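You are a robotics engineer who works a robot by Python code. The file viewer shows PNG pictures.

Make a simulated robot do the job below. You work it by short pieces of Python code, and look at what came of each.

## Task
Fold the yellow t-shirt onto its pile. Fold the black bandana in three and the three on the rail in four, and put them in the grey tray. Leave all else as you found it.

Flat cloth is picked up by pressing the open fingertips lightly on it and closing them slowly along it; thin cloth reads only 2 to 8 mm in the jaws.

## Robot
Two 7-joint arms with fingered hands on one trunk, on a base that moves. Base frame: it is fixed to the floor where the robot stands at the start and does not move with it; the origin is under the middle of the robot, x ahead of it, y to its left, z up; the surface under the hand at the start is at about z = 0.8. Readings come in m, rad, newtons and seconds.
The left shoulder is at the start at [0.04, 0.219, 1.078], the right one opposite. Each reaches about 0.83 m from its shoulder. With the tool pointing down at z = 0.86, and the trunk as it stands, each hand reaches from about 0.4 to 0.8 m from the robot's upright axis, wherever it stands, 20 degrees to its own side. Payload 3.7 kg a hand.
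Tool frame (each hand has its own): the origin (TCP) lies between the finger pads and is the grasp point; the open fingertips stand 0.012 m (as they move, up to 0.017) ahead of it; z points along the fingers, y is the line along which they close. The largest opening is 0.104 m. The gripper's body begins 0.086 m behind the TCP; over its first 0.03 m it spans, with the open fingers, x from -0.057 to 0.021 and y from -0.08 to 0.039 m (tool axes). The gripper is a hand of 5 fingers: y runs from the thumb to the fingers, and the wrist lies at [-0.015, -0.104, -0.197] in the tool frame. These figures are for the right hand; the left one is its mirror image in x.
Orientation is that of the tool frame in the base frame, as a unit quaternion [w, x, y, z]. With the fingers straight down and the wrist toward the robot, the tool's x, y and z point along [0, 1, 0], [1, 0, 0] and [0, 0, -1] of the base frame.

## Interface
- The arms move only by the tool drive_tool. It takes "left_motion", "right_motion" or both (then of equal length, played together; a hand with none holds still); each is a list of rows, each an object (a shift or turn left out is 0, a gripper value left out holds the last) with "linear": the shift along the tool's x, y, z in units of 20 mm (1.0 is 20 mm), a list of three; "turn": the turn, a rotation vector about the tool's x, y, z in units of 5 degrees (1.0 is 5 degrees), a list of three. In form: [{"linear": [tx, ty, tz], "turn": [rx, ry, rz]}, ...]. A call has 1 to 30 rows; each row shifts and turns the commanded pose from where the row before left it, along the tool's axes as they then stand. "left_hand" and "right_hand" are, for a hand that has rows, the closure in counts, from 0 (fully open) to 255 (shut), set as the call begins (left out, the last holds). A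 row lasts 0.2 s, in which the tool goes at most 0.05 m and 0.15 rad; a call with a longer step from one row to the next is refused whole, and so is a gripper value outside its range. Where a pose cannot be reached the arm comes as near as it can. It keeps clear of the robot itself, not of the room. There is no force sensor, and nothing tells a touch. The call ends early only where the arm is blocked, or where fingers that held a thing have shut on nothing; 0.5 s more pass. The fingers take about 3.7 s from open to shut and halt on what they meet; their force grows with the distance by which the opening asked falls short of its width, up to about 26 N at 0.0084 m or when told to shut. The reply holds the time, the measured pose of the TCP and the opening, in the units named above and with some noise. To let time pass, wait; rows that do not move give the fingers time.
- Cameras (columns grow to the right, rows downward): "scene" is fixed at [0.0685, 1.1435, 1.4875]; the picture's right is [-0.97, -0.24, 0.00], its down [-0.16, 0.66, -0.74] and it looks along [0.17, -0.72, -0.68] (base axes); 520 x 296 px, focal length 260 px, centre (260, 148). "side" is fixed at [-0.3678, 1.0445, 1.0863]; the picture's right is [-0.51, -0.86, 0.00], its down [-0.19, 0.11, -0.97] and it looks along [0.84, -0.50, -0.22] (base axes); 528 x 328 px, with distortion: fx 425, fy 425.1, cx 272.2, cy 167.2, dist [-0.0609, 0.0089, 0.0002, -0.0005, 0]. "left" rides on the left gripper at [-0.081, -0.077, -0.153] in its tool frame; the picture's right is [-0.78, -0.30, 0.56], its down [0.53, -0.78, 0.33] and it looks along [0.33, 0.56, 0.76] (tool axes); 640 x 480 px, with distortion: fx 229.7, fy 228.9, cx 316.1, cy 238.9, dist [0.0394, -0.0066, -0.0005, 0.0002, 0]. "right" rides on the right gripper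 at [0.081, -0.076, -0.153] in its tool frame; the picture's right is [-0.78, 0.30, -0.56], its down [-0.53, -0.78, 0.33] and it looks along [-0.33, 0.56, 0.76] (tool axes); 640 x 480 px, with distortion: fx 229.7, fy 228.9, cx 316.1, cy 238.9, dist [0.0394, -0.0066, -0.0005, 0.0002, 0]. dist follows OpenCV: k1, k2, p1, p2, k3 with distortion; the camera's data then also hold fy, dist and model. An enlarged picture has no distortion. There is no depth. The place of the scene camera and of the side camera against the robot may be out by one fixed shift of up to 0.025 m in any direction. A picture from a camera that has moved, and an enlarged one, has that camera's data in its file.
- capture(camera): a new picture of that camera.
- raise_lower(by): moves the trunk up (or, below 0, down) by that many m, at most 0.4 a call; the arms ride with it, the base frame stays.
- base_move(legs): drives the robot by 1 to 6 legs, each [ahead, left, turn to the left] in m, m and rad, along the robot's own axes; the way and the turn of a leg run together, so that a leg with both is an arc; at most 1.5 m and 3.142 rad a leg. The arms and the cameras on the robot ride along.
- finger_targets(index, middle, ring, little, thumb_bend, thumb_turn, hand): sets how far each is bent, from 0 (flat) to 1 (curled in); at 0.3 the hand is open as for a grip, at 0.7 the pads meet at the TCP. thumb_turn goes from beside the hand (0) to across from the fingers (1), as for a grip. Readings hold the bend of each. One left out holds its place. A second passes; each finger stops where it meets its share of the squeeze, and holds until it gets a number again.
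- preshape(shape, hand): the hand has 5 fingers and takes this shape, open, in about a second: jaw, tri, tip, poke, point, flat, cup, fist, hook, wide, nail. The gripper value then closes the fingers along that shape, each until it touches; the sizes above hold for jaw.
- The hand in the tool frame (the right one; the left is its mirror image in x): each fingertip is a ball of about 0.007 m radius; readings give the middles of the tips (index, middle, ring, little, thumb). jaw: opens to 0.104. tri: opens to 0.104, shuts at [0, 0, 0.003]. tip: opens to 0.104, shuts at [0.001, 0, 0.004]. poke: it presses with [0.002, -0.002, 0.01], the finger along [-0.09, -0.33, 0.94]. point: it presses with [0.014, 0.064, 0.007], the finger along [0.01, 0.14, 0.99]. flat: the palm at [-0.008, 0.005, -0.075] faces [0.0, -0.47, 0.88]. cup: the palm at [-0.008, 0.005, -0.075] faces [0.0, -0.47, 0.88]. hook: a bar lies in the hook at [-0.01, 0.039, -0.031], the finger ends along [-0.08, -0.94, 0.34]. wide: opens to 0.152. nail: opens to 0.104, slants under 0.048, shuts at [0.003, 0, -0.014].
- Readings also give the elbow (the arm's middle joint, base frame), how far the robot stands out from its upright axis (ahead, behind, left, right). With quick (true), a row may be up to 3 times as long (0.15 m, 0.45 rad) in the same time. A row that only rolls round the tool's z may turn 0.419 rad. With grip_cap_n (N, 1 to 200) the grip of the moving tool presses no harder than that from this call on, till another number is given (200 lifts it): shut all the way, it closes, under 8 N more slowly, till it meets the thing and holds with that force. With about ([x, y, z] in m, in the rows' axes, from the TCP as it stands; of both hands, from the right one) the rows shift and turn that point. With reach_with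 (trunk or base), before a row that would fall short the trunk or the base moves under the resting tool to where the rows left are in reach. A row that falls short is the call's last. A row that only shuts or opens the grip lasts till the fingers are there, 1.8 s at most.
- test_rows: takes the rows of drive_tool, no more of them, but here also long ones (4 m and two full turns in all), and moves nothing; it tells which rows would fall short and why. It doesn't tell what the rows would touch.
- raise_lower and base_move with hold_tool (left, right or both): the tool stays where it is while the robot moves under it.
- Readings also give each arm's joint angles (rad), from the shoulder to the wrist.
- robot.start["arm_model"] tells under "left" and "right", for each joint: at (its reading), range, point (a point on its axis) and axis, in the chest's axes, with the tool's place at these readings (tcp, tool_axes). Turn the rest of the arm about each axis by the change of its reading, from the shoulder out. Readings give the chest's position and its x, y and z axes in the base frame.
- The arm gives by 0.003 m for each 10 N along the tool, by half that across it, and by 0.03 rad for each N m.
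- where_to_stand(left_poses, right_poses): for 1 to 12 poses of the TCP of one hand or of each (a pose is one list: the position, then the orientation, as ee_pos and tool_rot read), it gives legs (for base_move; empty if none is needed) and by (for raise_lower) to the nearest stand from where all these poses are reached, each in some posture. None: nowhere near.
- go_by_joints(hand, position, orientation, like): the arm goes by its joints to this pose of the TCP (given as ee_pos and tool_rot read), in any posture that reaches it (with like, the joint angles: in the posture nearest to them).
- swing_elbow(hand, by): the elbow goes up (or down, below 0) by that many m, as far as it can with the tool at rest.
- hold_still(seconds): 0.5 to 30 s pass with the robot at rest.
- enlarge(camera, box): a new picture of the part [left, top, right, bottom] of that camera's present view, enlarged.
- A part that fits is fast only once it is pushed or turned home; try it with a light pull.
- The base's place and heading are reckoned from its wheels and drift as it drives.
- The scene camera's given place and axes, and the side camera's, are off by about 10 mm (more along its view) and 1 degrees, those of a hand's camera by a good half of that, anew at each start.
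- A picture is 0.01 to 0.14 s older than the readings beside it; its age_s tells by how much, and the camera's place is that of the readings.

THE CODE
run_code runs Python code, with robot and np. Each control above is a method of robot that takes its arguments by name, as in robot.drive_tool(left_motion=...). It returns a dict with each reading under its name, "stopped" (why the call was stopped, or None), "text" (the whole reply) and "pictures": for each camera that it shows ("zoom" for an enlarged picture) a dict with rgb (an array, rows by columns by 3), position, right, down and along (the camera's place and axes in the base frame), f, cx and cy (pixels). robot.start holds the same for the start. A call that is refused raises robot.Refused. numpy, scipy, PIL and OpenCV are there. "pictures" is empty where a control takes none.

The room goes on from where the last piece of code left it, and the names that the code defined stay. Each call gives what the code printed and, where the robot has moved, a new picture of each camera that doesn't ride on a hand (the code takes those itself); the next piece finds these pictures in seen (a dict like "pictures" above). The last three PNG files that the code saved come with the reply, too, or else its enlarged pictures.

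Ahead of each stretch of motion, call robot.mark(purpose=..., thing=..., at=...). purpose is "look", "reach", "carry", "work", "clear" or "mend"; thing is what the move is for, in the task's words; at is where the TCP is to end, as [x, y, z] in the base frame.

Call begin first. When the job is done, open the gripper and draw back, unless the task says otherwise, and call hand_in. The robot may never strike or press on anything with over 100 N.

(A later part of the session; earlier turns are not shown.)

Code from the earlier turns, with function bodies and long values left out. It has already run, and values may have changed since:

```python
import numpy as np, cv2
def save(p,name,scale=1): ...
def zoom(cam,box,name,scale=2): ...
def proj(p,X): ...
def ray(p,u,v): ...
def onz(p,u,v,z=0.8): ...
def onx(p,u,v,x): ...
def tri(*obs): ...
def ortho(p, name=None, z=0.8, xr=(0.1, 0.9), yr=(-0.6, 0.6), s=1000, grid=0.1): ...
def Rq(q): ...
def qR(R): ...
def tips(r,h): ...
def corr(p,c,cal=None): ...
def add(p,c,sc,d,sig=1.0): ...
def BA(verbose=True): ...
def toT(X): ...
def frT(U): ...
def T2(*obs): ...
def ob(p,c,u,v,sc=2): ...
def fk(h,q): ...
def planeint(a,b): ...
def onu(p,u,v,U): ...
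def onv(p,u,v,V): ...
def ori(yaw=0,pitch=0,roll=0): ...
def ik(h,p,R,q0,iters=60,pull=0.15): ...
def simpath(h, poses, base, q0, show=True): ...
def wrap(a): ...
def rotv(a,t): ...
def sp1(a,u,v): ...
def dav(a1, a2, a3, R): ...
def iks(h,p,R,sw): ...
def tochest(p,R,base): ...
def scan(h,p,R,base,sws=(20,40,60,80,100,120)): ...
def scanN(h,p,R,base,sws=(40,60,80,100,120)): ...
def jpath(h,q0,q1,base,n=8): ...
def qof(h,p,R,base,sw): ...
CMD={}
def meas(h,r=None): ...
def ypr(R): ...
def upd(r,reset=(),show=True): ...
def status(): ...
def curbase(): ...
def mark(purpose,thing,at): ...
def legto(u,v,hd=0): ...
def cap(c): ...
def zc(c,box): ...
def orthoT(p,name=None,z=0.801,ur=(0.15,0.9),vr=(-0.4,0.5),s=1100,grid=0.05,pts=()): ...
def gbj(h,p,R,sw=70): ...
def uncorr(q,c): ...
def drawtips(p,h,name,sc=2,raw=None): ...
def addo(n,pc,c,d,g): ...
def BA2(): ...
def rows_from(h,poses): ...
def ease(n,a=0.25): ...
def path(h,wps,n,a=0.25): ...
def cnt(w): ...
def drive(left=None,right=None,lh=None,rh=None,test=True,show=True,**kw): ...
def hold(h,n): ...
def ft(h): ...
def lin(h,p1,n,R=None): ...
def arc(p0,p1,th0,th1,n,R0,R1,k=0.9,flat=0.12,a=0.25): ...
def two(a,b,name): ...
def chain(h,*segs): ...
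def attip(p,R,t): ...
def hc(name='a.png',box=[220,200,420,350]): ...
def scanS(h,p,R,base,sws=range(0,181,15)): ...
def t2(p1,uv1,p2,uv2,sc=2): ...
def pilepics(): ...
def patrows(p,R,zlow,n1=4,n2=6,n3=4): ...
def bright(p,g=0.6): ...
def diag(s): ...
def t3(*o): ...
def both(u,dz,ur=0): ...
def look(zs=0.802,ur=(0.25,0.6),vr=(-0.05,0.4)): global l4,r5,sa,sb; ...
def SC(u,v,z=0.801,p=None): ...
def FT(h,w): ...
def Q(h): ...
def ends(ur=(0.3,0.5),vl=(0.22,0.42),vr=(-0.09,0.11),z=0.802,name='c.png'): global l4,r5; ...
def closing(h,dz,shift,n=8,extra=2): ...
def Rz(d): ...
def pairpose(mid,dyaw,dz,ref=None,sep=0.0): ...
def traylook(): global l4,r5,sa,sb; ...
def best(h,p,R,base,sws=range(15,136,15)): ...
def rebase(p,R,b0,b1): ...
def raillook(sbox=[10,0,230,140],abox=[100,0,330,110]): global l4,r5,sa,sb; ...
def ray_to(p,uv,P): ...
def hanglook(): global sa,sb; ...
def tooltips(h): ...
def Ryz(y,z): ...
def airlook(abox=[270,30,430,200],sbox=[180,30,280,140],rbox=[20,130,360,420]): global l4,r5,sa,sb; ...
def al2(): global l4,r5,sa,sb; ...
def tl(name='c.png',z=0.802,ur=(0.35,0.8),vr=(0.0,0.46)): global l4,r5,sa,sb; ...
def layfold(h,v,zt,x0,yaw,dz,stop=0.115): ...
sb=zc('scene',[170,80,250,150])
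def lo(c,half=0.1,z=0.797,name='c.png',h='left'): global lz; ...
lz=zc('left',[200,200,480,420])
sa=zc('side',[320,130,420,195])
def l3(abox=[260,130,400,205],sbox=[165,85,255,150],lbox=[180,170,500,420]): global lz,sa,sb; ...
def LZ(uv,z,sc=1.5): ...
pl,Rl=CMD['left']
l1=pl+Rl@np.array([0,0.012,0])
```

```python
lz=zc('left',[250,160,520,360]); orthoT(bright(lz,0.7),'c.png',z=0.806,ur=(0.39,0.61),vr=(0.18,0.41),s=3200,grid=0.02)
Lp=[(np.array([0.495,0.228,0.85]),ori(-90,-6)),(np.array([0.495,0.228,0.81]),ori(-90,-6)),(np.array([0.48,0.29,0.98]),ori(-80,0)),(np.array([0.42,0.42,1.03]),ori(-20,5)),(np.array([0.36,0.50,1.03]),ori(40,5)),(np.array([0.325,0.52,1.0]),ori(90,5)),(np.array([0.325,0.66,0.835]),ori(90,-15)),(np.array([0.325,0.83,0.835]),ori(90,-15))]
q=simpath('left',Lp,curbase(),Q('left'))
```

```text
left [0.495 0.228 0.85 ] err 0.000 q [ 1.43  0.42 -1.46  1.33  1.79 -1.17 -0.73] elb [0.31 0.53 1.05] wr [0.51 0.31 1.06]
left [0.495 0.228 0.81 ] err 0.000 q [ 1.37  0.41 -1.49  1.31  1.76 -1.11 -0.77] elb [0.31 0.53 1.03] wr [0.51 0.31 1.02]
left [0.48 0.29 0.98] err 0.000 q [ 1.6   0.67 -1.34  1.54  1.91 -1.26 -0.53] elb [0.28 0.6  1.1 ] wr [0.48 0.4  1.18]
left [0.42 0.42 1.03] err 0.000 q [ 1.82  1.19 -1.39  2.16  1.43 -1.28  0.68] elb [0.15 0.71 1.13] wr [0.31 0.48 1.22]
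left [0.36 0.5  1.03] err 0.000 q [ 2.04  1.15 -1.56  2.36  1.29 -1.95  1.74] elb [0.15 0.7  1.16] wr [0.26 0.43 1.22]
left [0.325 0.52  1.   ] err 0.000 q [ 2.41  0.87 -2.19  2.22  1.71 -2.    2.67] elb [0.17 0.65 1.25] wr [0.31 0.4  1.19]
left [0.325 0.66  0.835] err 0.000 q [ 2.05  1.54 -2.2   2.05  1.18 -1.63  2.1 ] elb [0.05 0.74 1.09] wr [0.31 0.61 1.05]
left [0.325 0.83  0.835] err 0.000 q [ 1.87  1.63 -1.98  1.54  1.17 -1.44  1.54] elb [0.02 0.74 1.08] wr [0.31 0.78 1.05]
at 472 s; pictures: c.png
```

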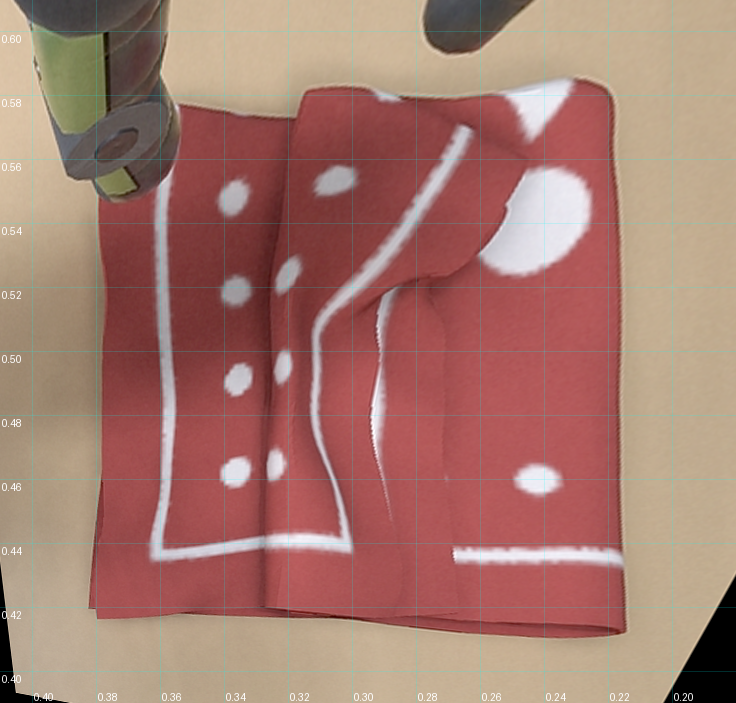

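```python
g=(np.array([0.492,0.2315,0.8065]),ori(-90,-4))
mark('reach','red bandana',g[0])
drive(left=chain('left',([([0.494,0.26,0.885],ori(-86,-2)),([0.492,0.2315,0.845],g[1])],10),([g],6))+[g],lh=cnt(0.038)); print(ft('left')[[0,1,4]].round(4))
s1=zc('side',[290,130,400,200]); l1=zc('left',[220,200,440,380])
drive(left=closing('left',0,-0.016,n=8),lh=255,grip_cap_n=14)
mark('carry','red bandana',[0.325,0.83,0.835])
drive(left=path('left',[([0.492,0.255,0.86],ori(-90,0))],7))
s2=zc('side',[290,130,400,200]); l2=zc('left',[220,200,440,380]); two(bright(s1,0.7),bright(s2,0.7),'a.png'); two(bright(l1,0.7),bright(l2,0.7),'b.png'); print(tooltips('left')[[0,1,4]])
```

```text
t 475.9 stopped None base [-0.0192  0.2039] -0.2 chest z 1.09
  left [0.4936 0.2289 0.8076] [-89.5  -4.1   0.3] d_cmd [ 1.6 -2.6  1.1] w 0.0372 elb [0.31 0.54 1.03] q [ 1.37  0.44 -1.5   1.34  1.78 -1.07 -0.78]
  right [0.5249 0.0865 1.1797] [ 9.8 70.1  0.1] d_cmd [-0.1  1.5 -0.3] w 0.0355 elb [ 0.24 -0.24  1.07] q [ 1.45  0.84 -1.2   2.24 -0.11 -1.17  1.4 ]
[[0.4856 0.204  0.8016]
 [0.5032 0.2037 0.8015]
 [0.4932 0.2566 0.8067]]
t 478.4 stopped None base [-0.0192  0.2039] -0.2 chest z 1.09
  left [0.4931 0.2448 0.8072] [-89.7  -4.2   0.2] d_cmd [ 1.1 -2.7  0.7] w 0.0008 elb [0.3  0.55 1.03] q [ 1.37  0.47 -1.49  1.35  1.79 -1.08 -0.8 ]
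  right [0.5253 0.0863 1.1799] [ 9.8 70.1  0.1] d_cmd [ 0.3  1.3 -0.1] w 0.0355 elb [ 0.24 -0.24  1.07] q [ 1.45  0.84 -1.2   2.24 -0.11 -1.17  1.4 ]
t 480.6 stopped None base [-0.0192  0.2039] -0.2 chest z 1.09
  left [0.4931 0.2528 0.8599] [-89.6   0.1  -0.4] d_cmd [ 1.1 -2.2 -0.1] w 0.0 elb [0.3  0.56 1.05] q [ 1.4   0.53 -1.41  1.4   1.87 -1.14 -0.8 ]
  right [0.5254 0.0865 1.1799] [ 9.8 70.1  0.1] d_cmd [ 0.4  1.5 -0.1] w 0.0355 elb [ 0.24 -0.24  1.07] q [ 1.45  0.84 -1.2   2.24 -0.11 -1.17  1.4 ]
[[-0.0082  0.0008  0.0034]
 [ 0.0078  0.0031  0.0036]
 [ 0.0006 -0.0109  0.0033]]
at 481 s; pictures: scene, side, a.png, b.png
```

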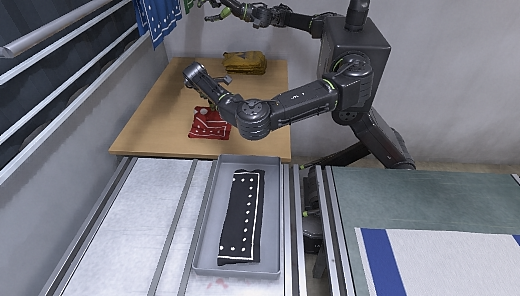

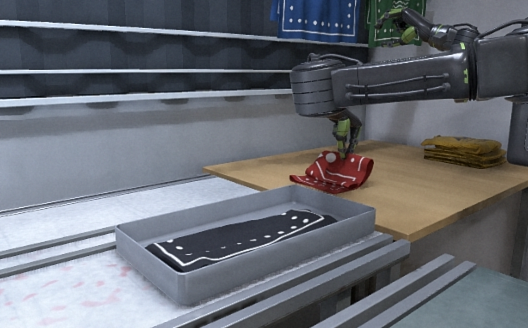

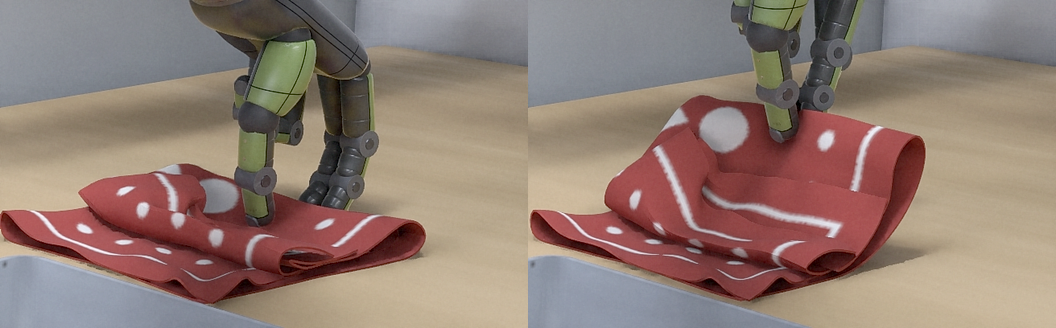

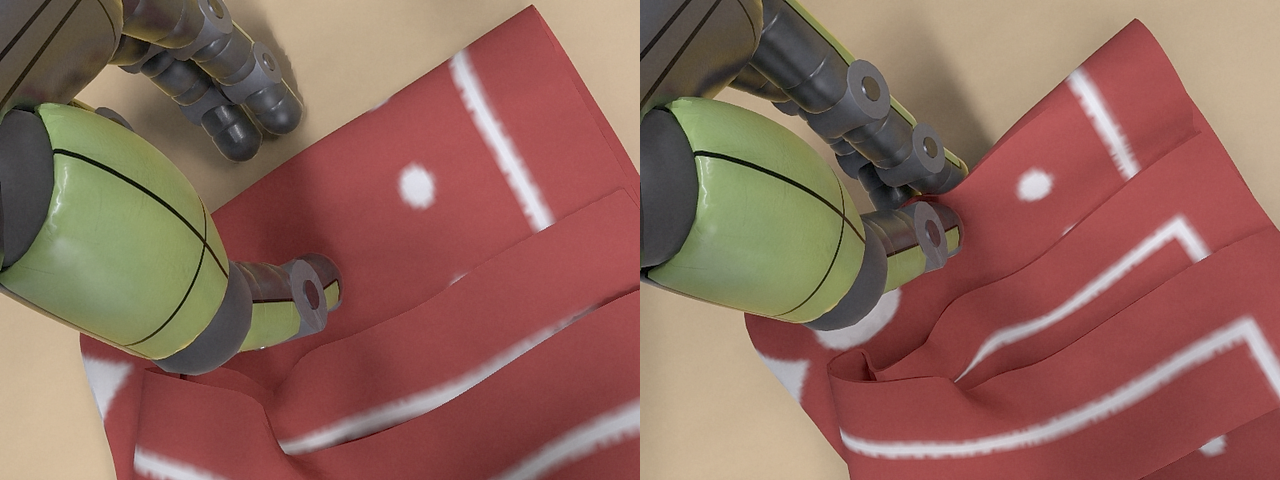

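```python
drive(left=path('left',[([0.485,0.30,0.945],ori(-88,0)),([0.45,0.37,1.015],ori(-60,0))],12))
l3([260,60,400,205],[165,50,275,150],[220,200,560,460])
```

```text
t 483.4 stopped None base [-0.0192  0.2039] -0.2 chest z 1.0912
  left [0.4509 0.3683 1.0151] [-59.9  -0.1   0.1] d_cmd [ 0.9 -1.7  0.1] w 0.0 elb [0.22 0.67 1.12] q [ 1.7   0.95 -1.35  1.79  1.83 -1.24 -0.17]
  right [0.5255 0.0875 1.18  ] [10.2 70.1 -0.2] d_cmd [ 0.5  2.5 -0. ] w 0.0355 elb [ 0.24 -0.24  1.07] q [ 1.45  0.84 -1.21  2.24 -0.11 -1.17  1.4 ]
at 485 s; pictures: scene, side, a.png, b.png, c.png
```

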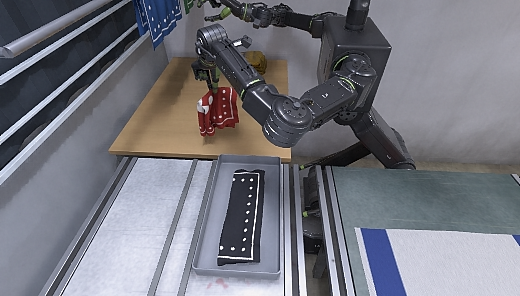

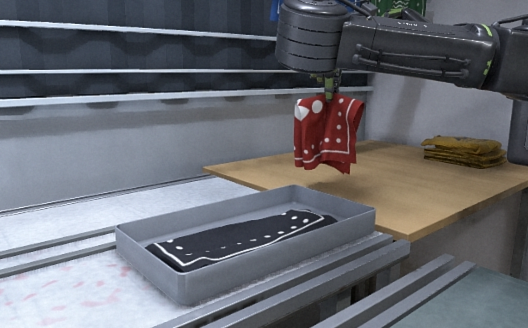

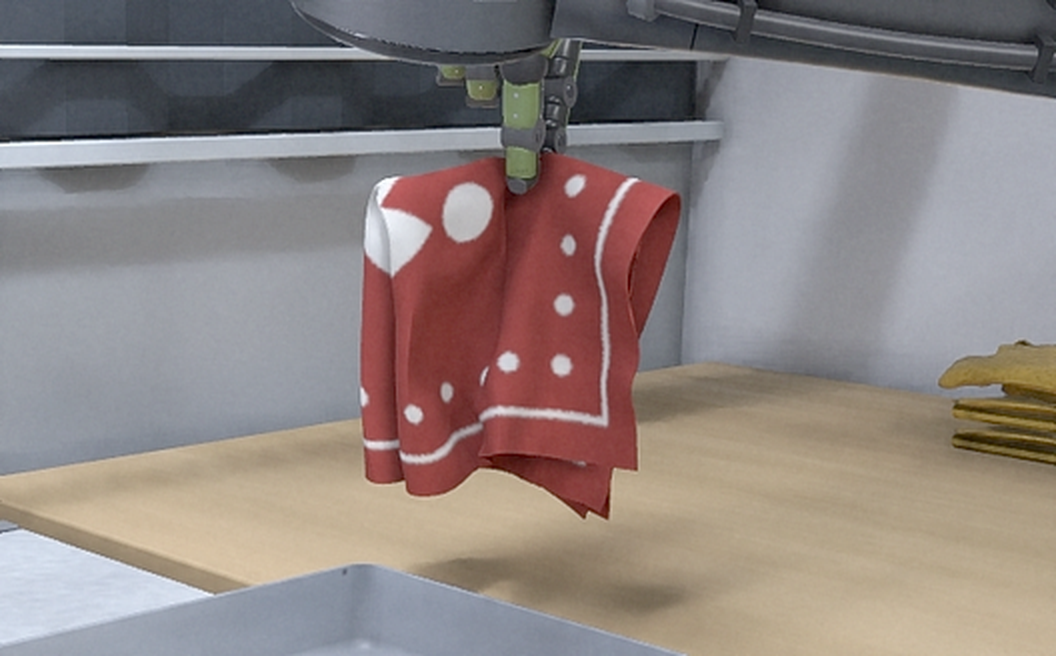

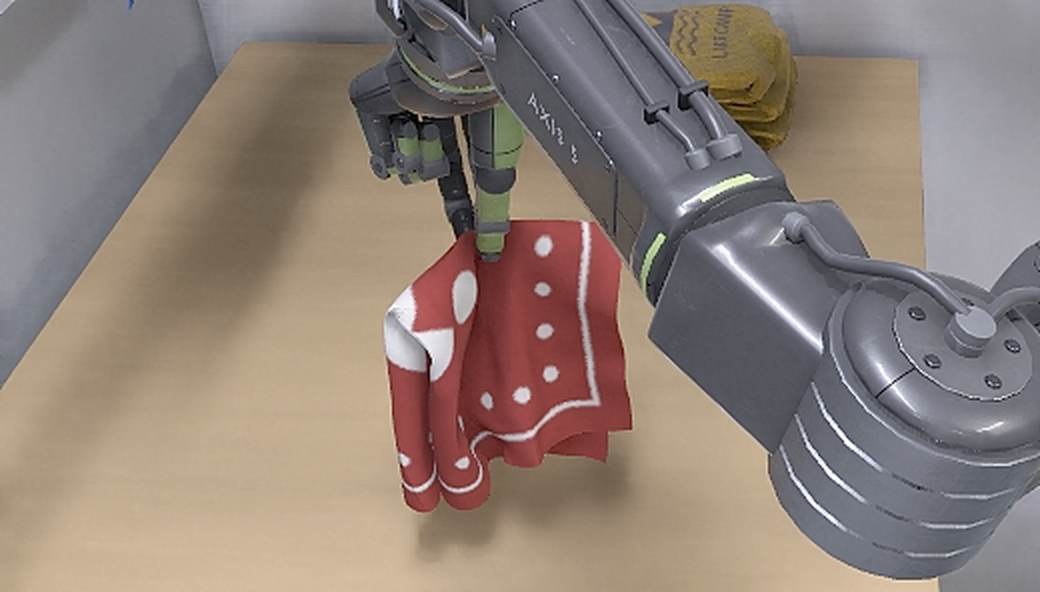

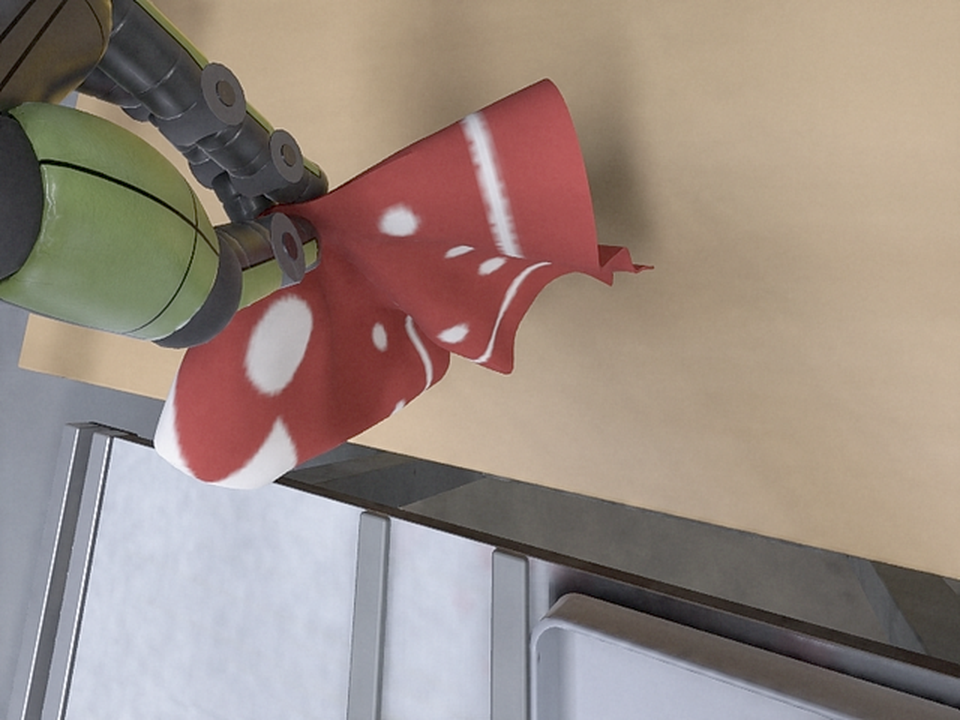

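```python
L=path('left',[([0.395,0.53,1.04],ori(10,8)),([0.328,0.64,1.02],ori(88,8))],24)
q=simpath('left',L[5::6],curbase(),Q('left'))
drive(left=L)
l3([180,80,380,280],[170,100,320,290],[220,200,560,460])
```

```text
left [0.428 0.443 1.031] err 0.000 q [ 1.78  1.22 -1.36  2.03  1.6  -1.23  0.31] elb [0.14 0.71 1.12] wr [0.34 0.51 1.22]
left [0.392 0.537 1.04 ] err 0.000 q [ 1.87  1.42 -1.37  2.28  1.23 -1.55  1.06] elb [0.08 0.73 1.12] wr [0.26 0.52 1.22]
left [0.353 0.607 1.033] err 0.016 q [ 2.08  1.35 -1.64  2.27  1.13 -2.01  1.7 ] elb [0.1  0.72 1.14] wr [0.27 0.5  1.21]
left [0.328 0.64  1.02 ] err 0.033 q [ 2.61  1.21 -2.36  2.16  1.33 -2.01  2.19] elb [0.09 0.71 1.19] wr [0.31 0.51 1.2 ]
t 490.0 stopped None base [-0.0192  0.2039] -0.2 chest z 1.0896
  left [0.3279 0.6384 1.0191] [88.2  7.9 -0. ] d_cmd [-0.1 -1.6 -0.9] w 0.0 elb [0.09 0.7  1.22] q [ 2.74  1.14 -2.52  2.17  1.4  -2.02  2.22]
  right [0.5255 0.0878 1.1801] [10.2 70.1 -0.2] d_cmd [0.5 2.8 0.1] w 0.0355 elb [ 0.24 -0.24  1.07] q [ 1.45  0.84 -1.21  2.24 -0.11 -1.17  1.4 ]
at 491 s; pictures: scene, side, a.png, b.png, c.png
```

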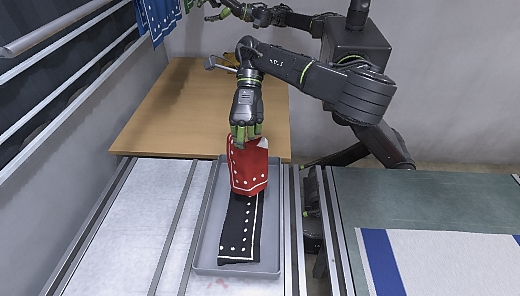

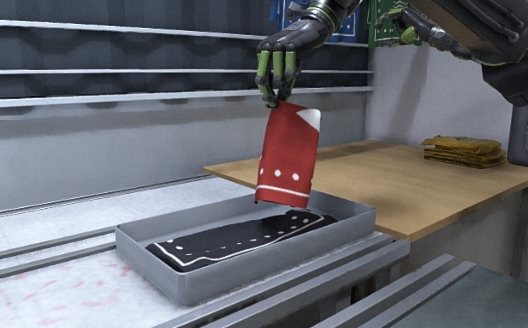

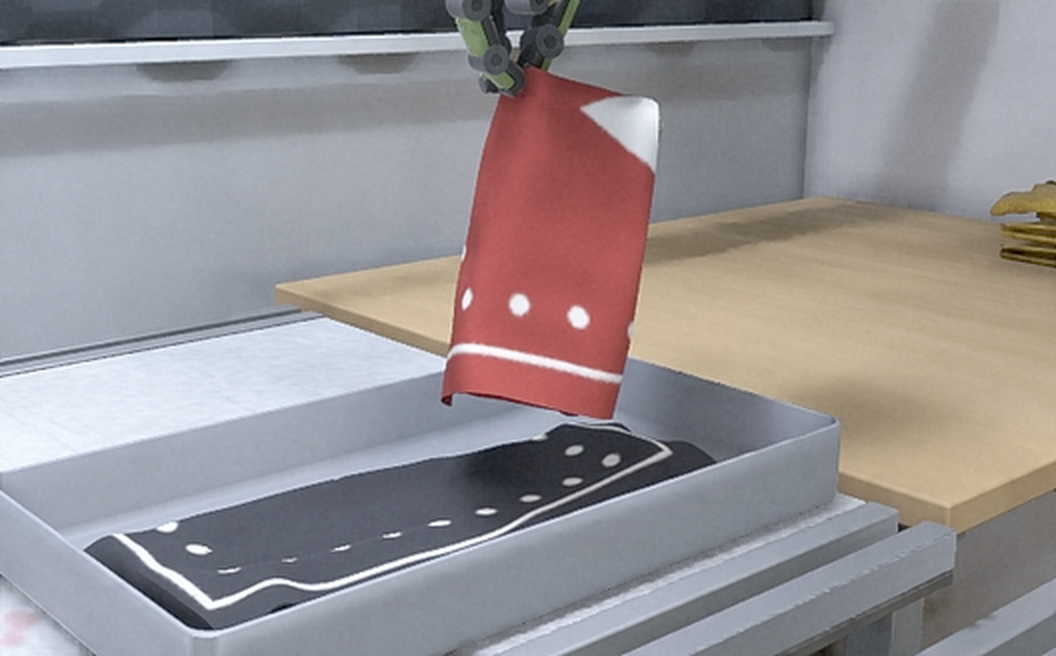

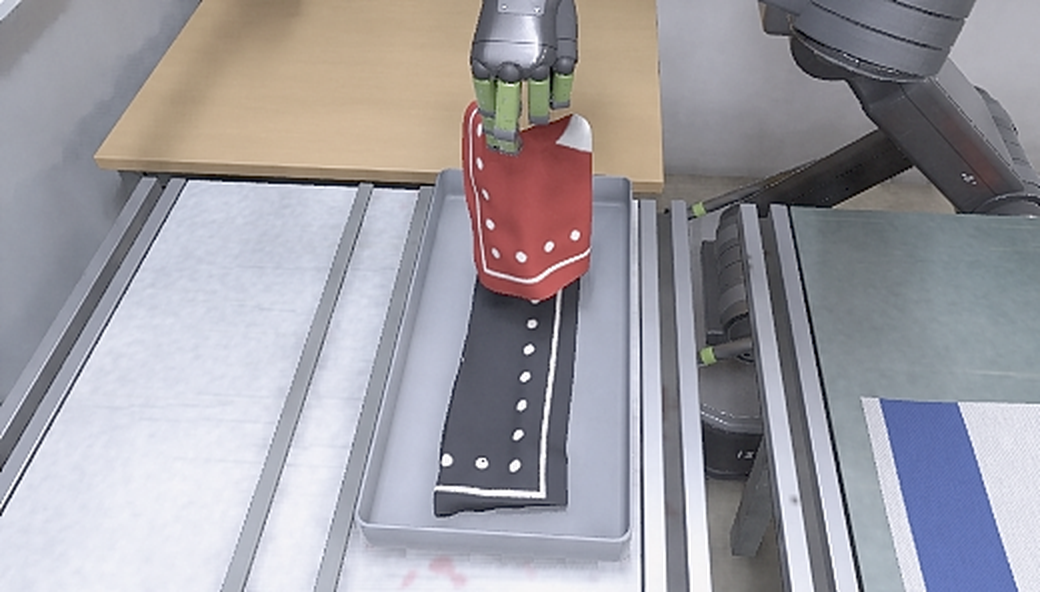

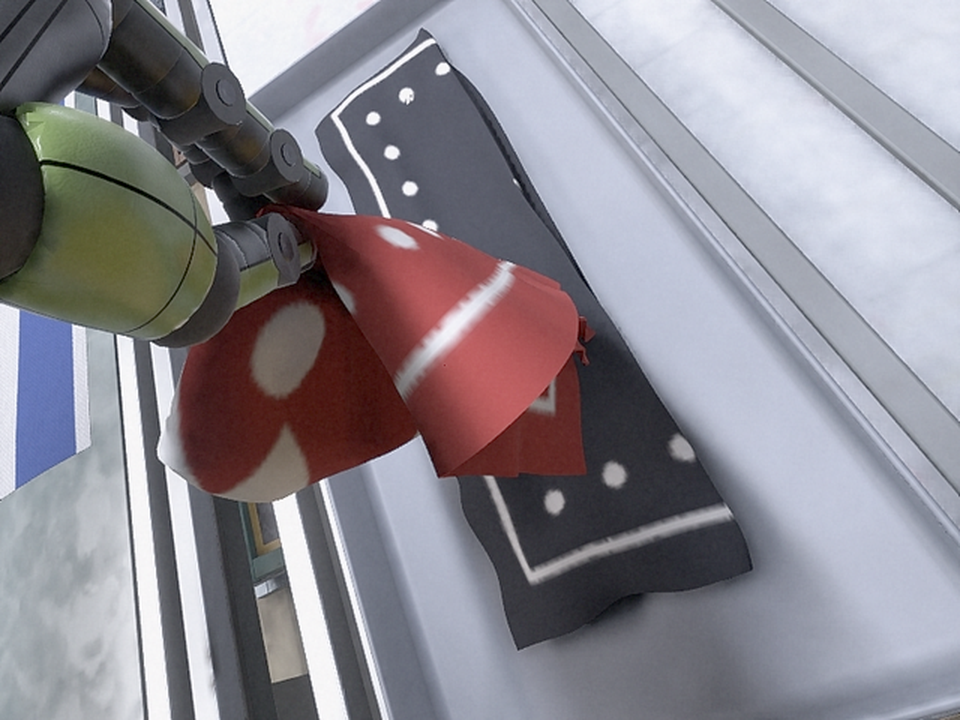

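```python
L=path('left',[([0.326,0.69,0.988],ori(90,-10)),([0.325,0.77,0.922],ori(90,-26)),([0.325,0.825,0.868],ori(90,-34))],18)
q=simpath('left',L[5::6],curbase(),Q('left'))
drive(left=L)
l3([110,150,330,310],[170,150,320,296],[220,200,560,460])
```

```text
left [0.326 0.688 0.989] err 0.014 q [ 2.38  1.49 -2.05  1.97  1.29 -2.01  1.89] elb [0.06 0.73 1.12] wr [0.31 0.62 1.2 ]
left [0.325 0.77  0.922] err 0.000 q [ 2.21  1.63 -2.01  1.6   1.35 -1.77  1.51] elb [0.02 0.74 1.08] wr [0.31 0.76 1.14]
left [0.325 0.825 0.868] err 0.000 q [ 2.05  1.57 -2.05  1.24  1.52 -1.55  1.25] elb [0.04 0.74 1.09] wr [0.31 0.85 1.09]
t 494.7 stopped None base [-0.0192  0.2039] -0.2 chest z 1.0925
  left [0.3248 0.8236 0.8671] [ 90.1 -34.   -0.2] d_cmd [-0.2 -1.4 -0.9] w 0.0 elb [0.03 0.74 1.09] q [ 2.34  1.58 -2.33  1.27  1.51 -1.55  1.27]
  right [0.5253 0.0881 1.1802] [10.1 70.1 -0.1] d_cmd [0.3 3.1 0.2] w 0.0355 elb [ 0.24 -0.24  1.07] q [ 1.44  0.84 -1.2   2.24 -0.12 -1.17  1.4 ]
at 495 s; pictures: scene, side, a.png, b.png, c.png
```

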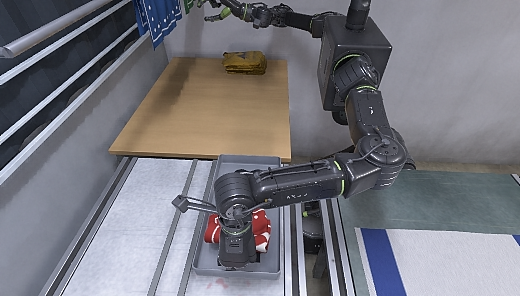

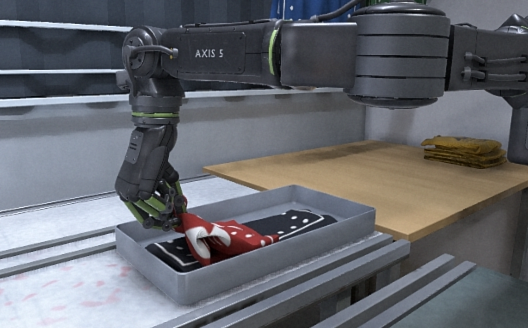

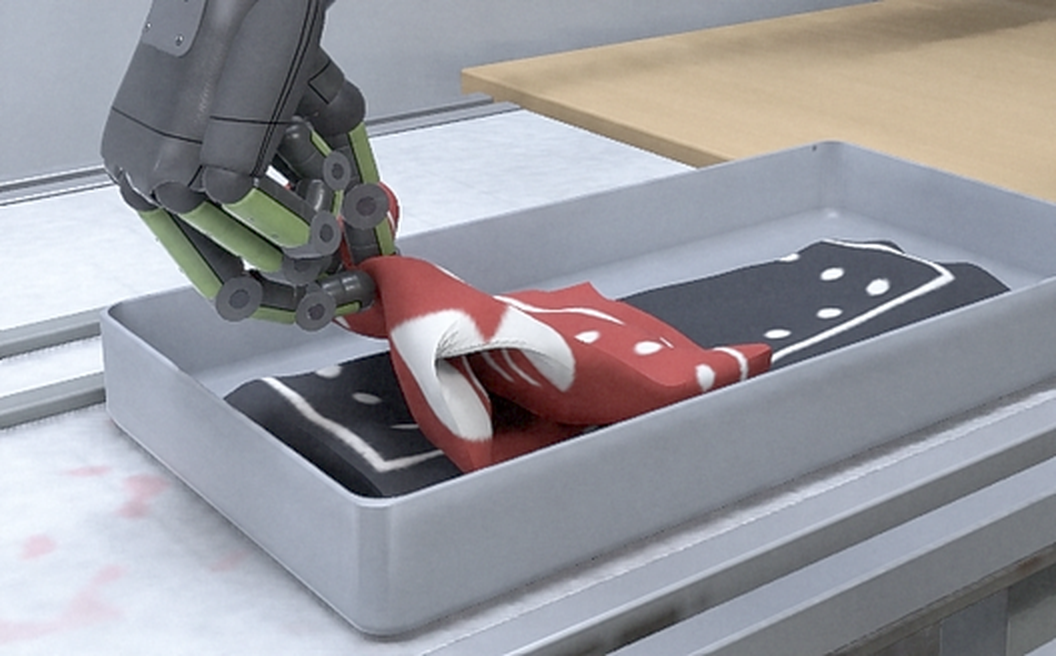

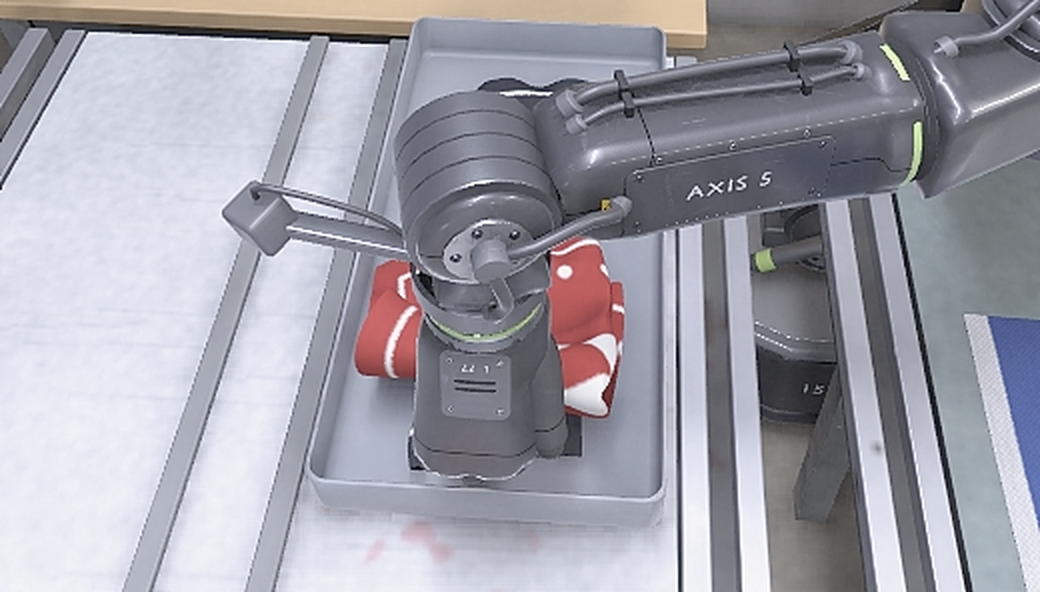

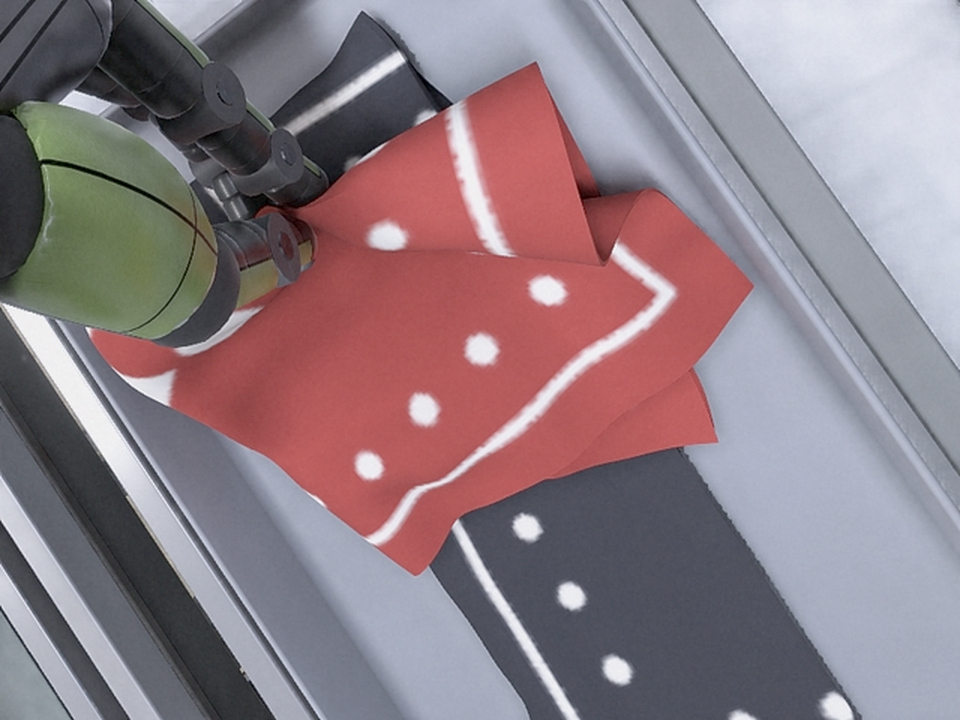

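```python
drive(left=path('left',[([0.325,0.842,0.848],ori(90,-24)),([0.325,0.846,0.838],ori(90,-16))],7),show=False)
mark('clear','red bandana',[0.325,0.82,0.91])
pl=CMD['left'][0]
drive(left=chain('left',([(pl+[0,0.0,0.008],ori(90,-10))],5),([([0.325,0.845,0.885],ori(90,-4)),([0.322,0.82,0.92],ori(88,0))],8)),lh=cnt(0.028))
l3([110,150,330,310],[170,150,320,296],[220,200,560,460])
```

```text
t 500.0 stopped None base [-0.0192  0.2039] -0.2 chest z 1.0947
  left [0.3212 0.8179 0.9193] [88.3 -0.2  0.1] d_cmd [-0.8 -2.1 -0.7] w 0.0288 elb [0.01 0.74 1.08] q [ 2.24  1.67 -2.11  1.81  0.89 -1.76  1.59]
  right [0.5253 0.0882 1.1802] [10.1 70.1 -0.1] d_cmd [0.3 3.2 0.2] w 0.0355 elb [ 0.24 -0.24  1.07] q [ 1.44  0.84 -1.2   2.24 -0.13 -1.17  1.4 ]
at 500 s; pictures: scene, side, a.png, b.png, c.png
```

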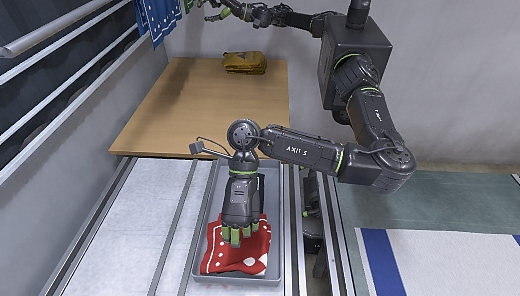

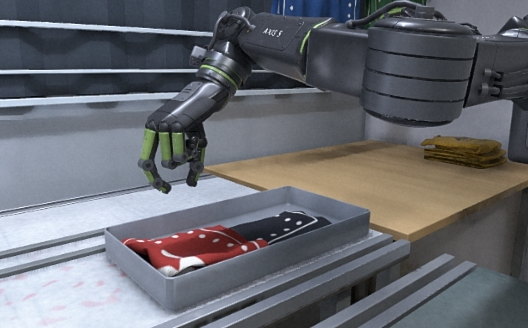

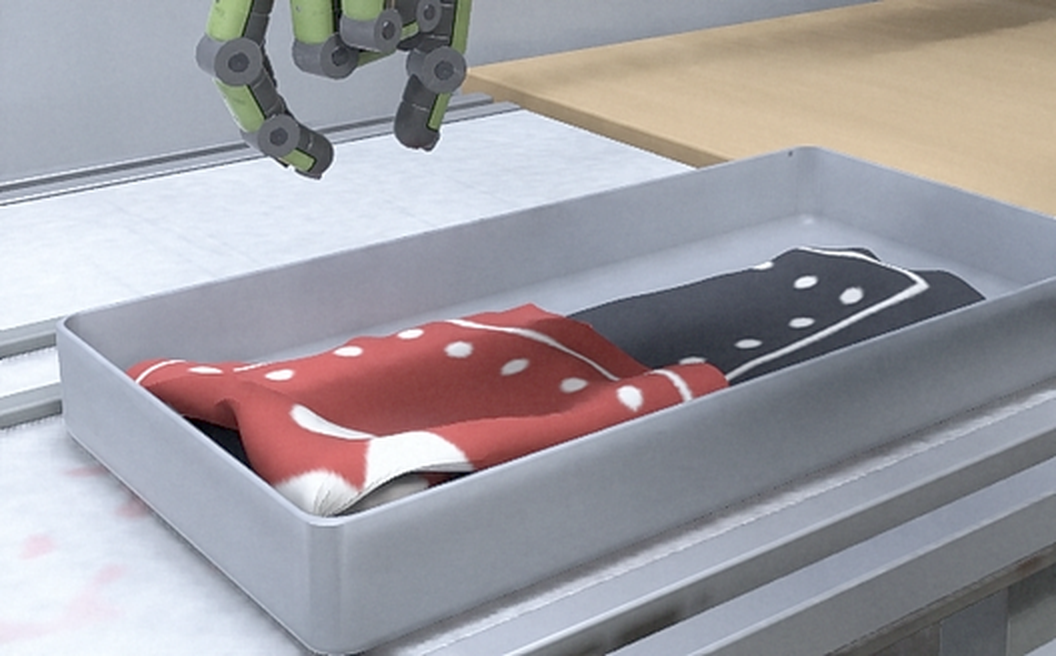

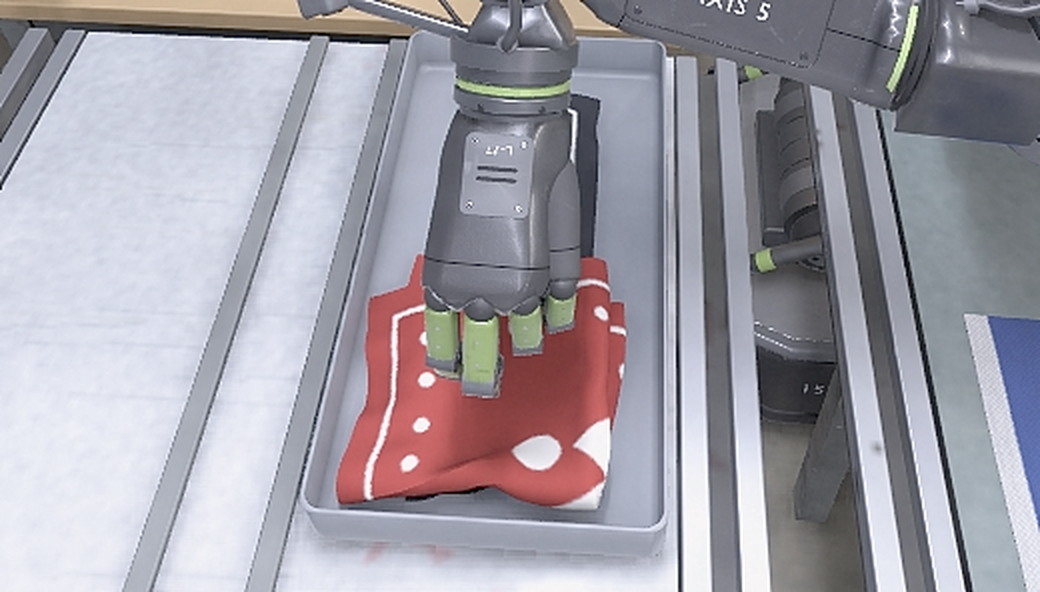

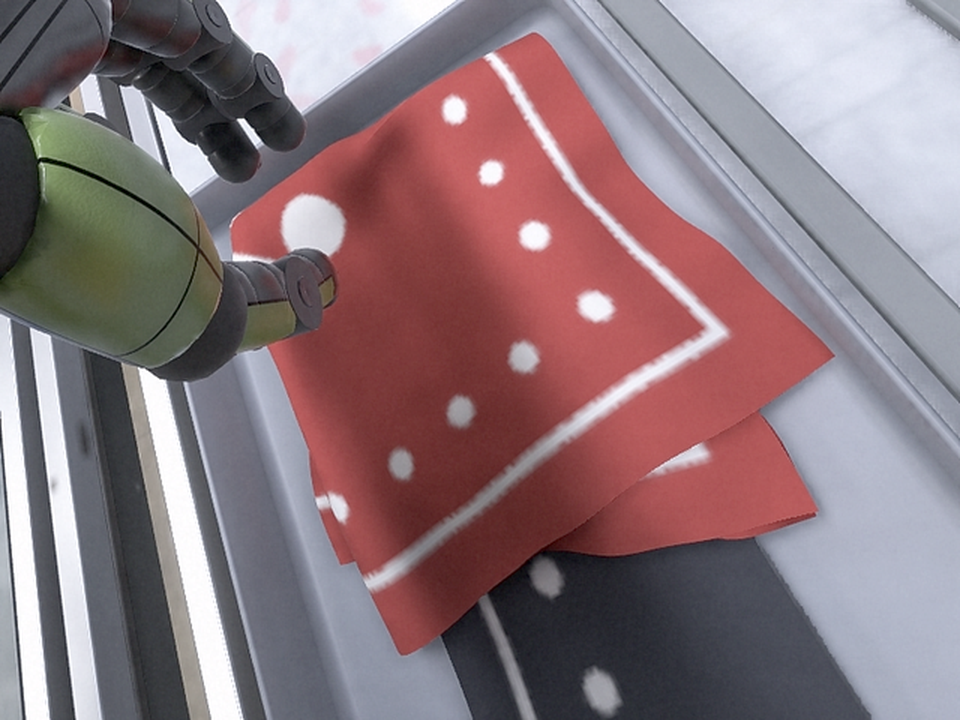

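```python
print('tray rim corners',[SC(*uv,z=0.844).round(3) for uv in [(304,505),(664,522),(665,42),(415,32)]])
l4=cap('left'); two(orthoT(bright(l4,0.8),z=0.812,ur=(0.2,0.46),vr=(0.64,0.92),s=2300,grid=0.02),orthoT(bright(sb,0.8),z=0.82,ur=(0.2,0.46),vr=(0.64,0.92),s=2300,grid=0.02),'c.png')
sa=zc('side',[115,205,275,295]); save(bright(sa,0.7),'a.png',2); sb=zc('scene',[190,205,290,285]); save(bright(sb,0.7),'b.png',2)
```

```text
tray rim corners [array([0.426, 0.885, 0.844]), array([0.221, 0.88 , 0.844]), array([0.223, 0.504, 0.844]), array([0.43 , 0.507, 0.844])]
at 500 s; pictures: c.png, a.png, b.png
```

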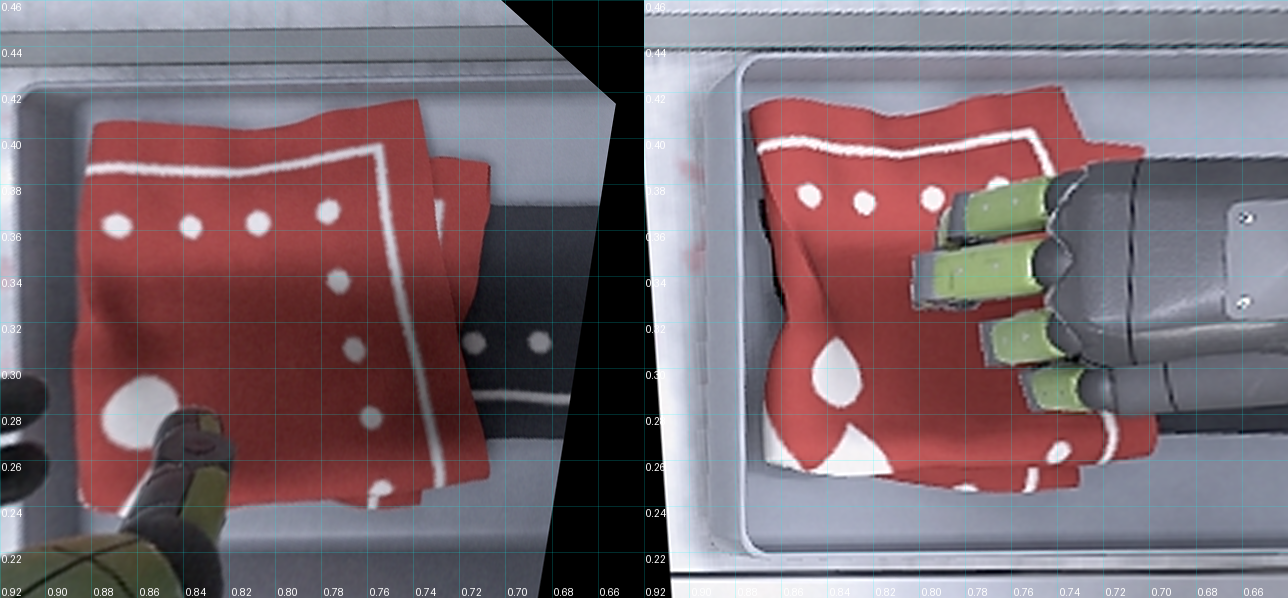

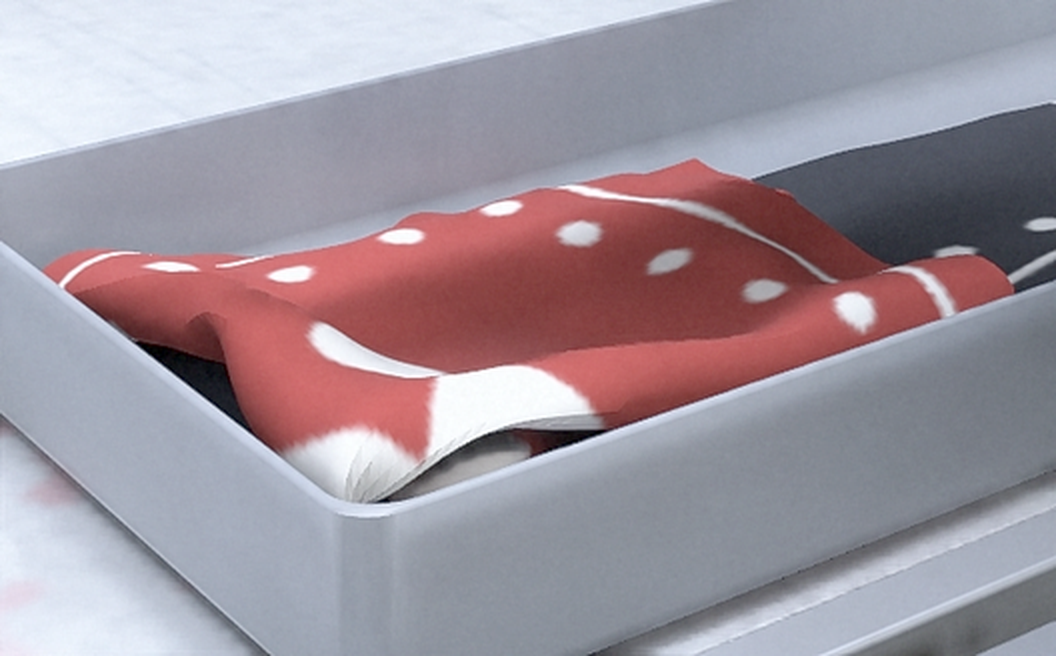

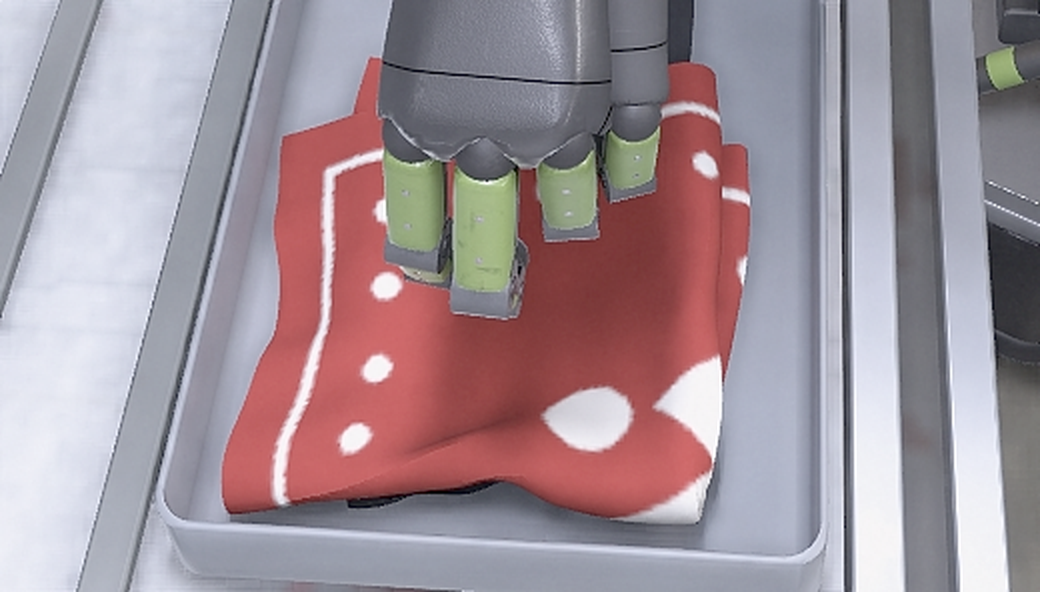

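```python
Rs=ori(100,24); tt=np.array([0,-0.027,0.003])
mark('work','red bandana',[0.395,0.745,0.82])
L=chain('left',([attip([0.385,0.76,0.865],Rs,tt),attip([0.4035,0.754,0.835],Rs,tt)],9),([attip([0.4035,0.754,0.8065],Rs,tt)],5))
drive(left=L+L[-1:],lh=cnt(0.04)); print(ft('left')[[0,1,4]].round(4))
l3([110,150,330,310],[170,150,320,296],[220,200,560,460])
```

```text
t 503.2 stopped None base [-0.0192  0.2039] -0.2 chest z 1.0938
  left [0.3999 0.7739 0.8205] [100.3  23.9  -0.2] d_cmd [ 0.5 -3.2  0.3] w 0.0389 elb [0.18 0.7  1.1 ] q [ 1.7   1.1  -2.2   1.59  0.83 -1.79  2.35]
  right [0.525  0.0875 1.1803] [10.2 70.1 -0.2] d_cmd [0.  2.5 0.3] w 0.0355 elb [ 0.24 -0.24  1.07] q [ 1.44  0.84 -1.2   2.24 -0.12 -1.17  1.4 ]
[[0.404  0.8007 0.8275]
 [0.3863 0.798  0.8275]
 [0.4043 0.7501 0.8062]]
at 503 s; pictures: scene, side, a.png, b.png, c.png
```

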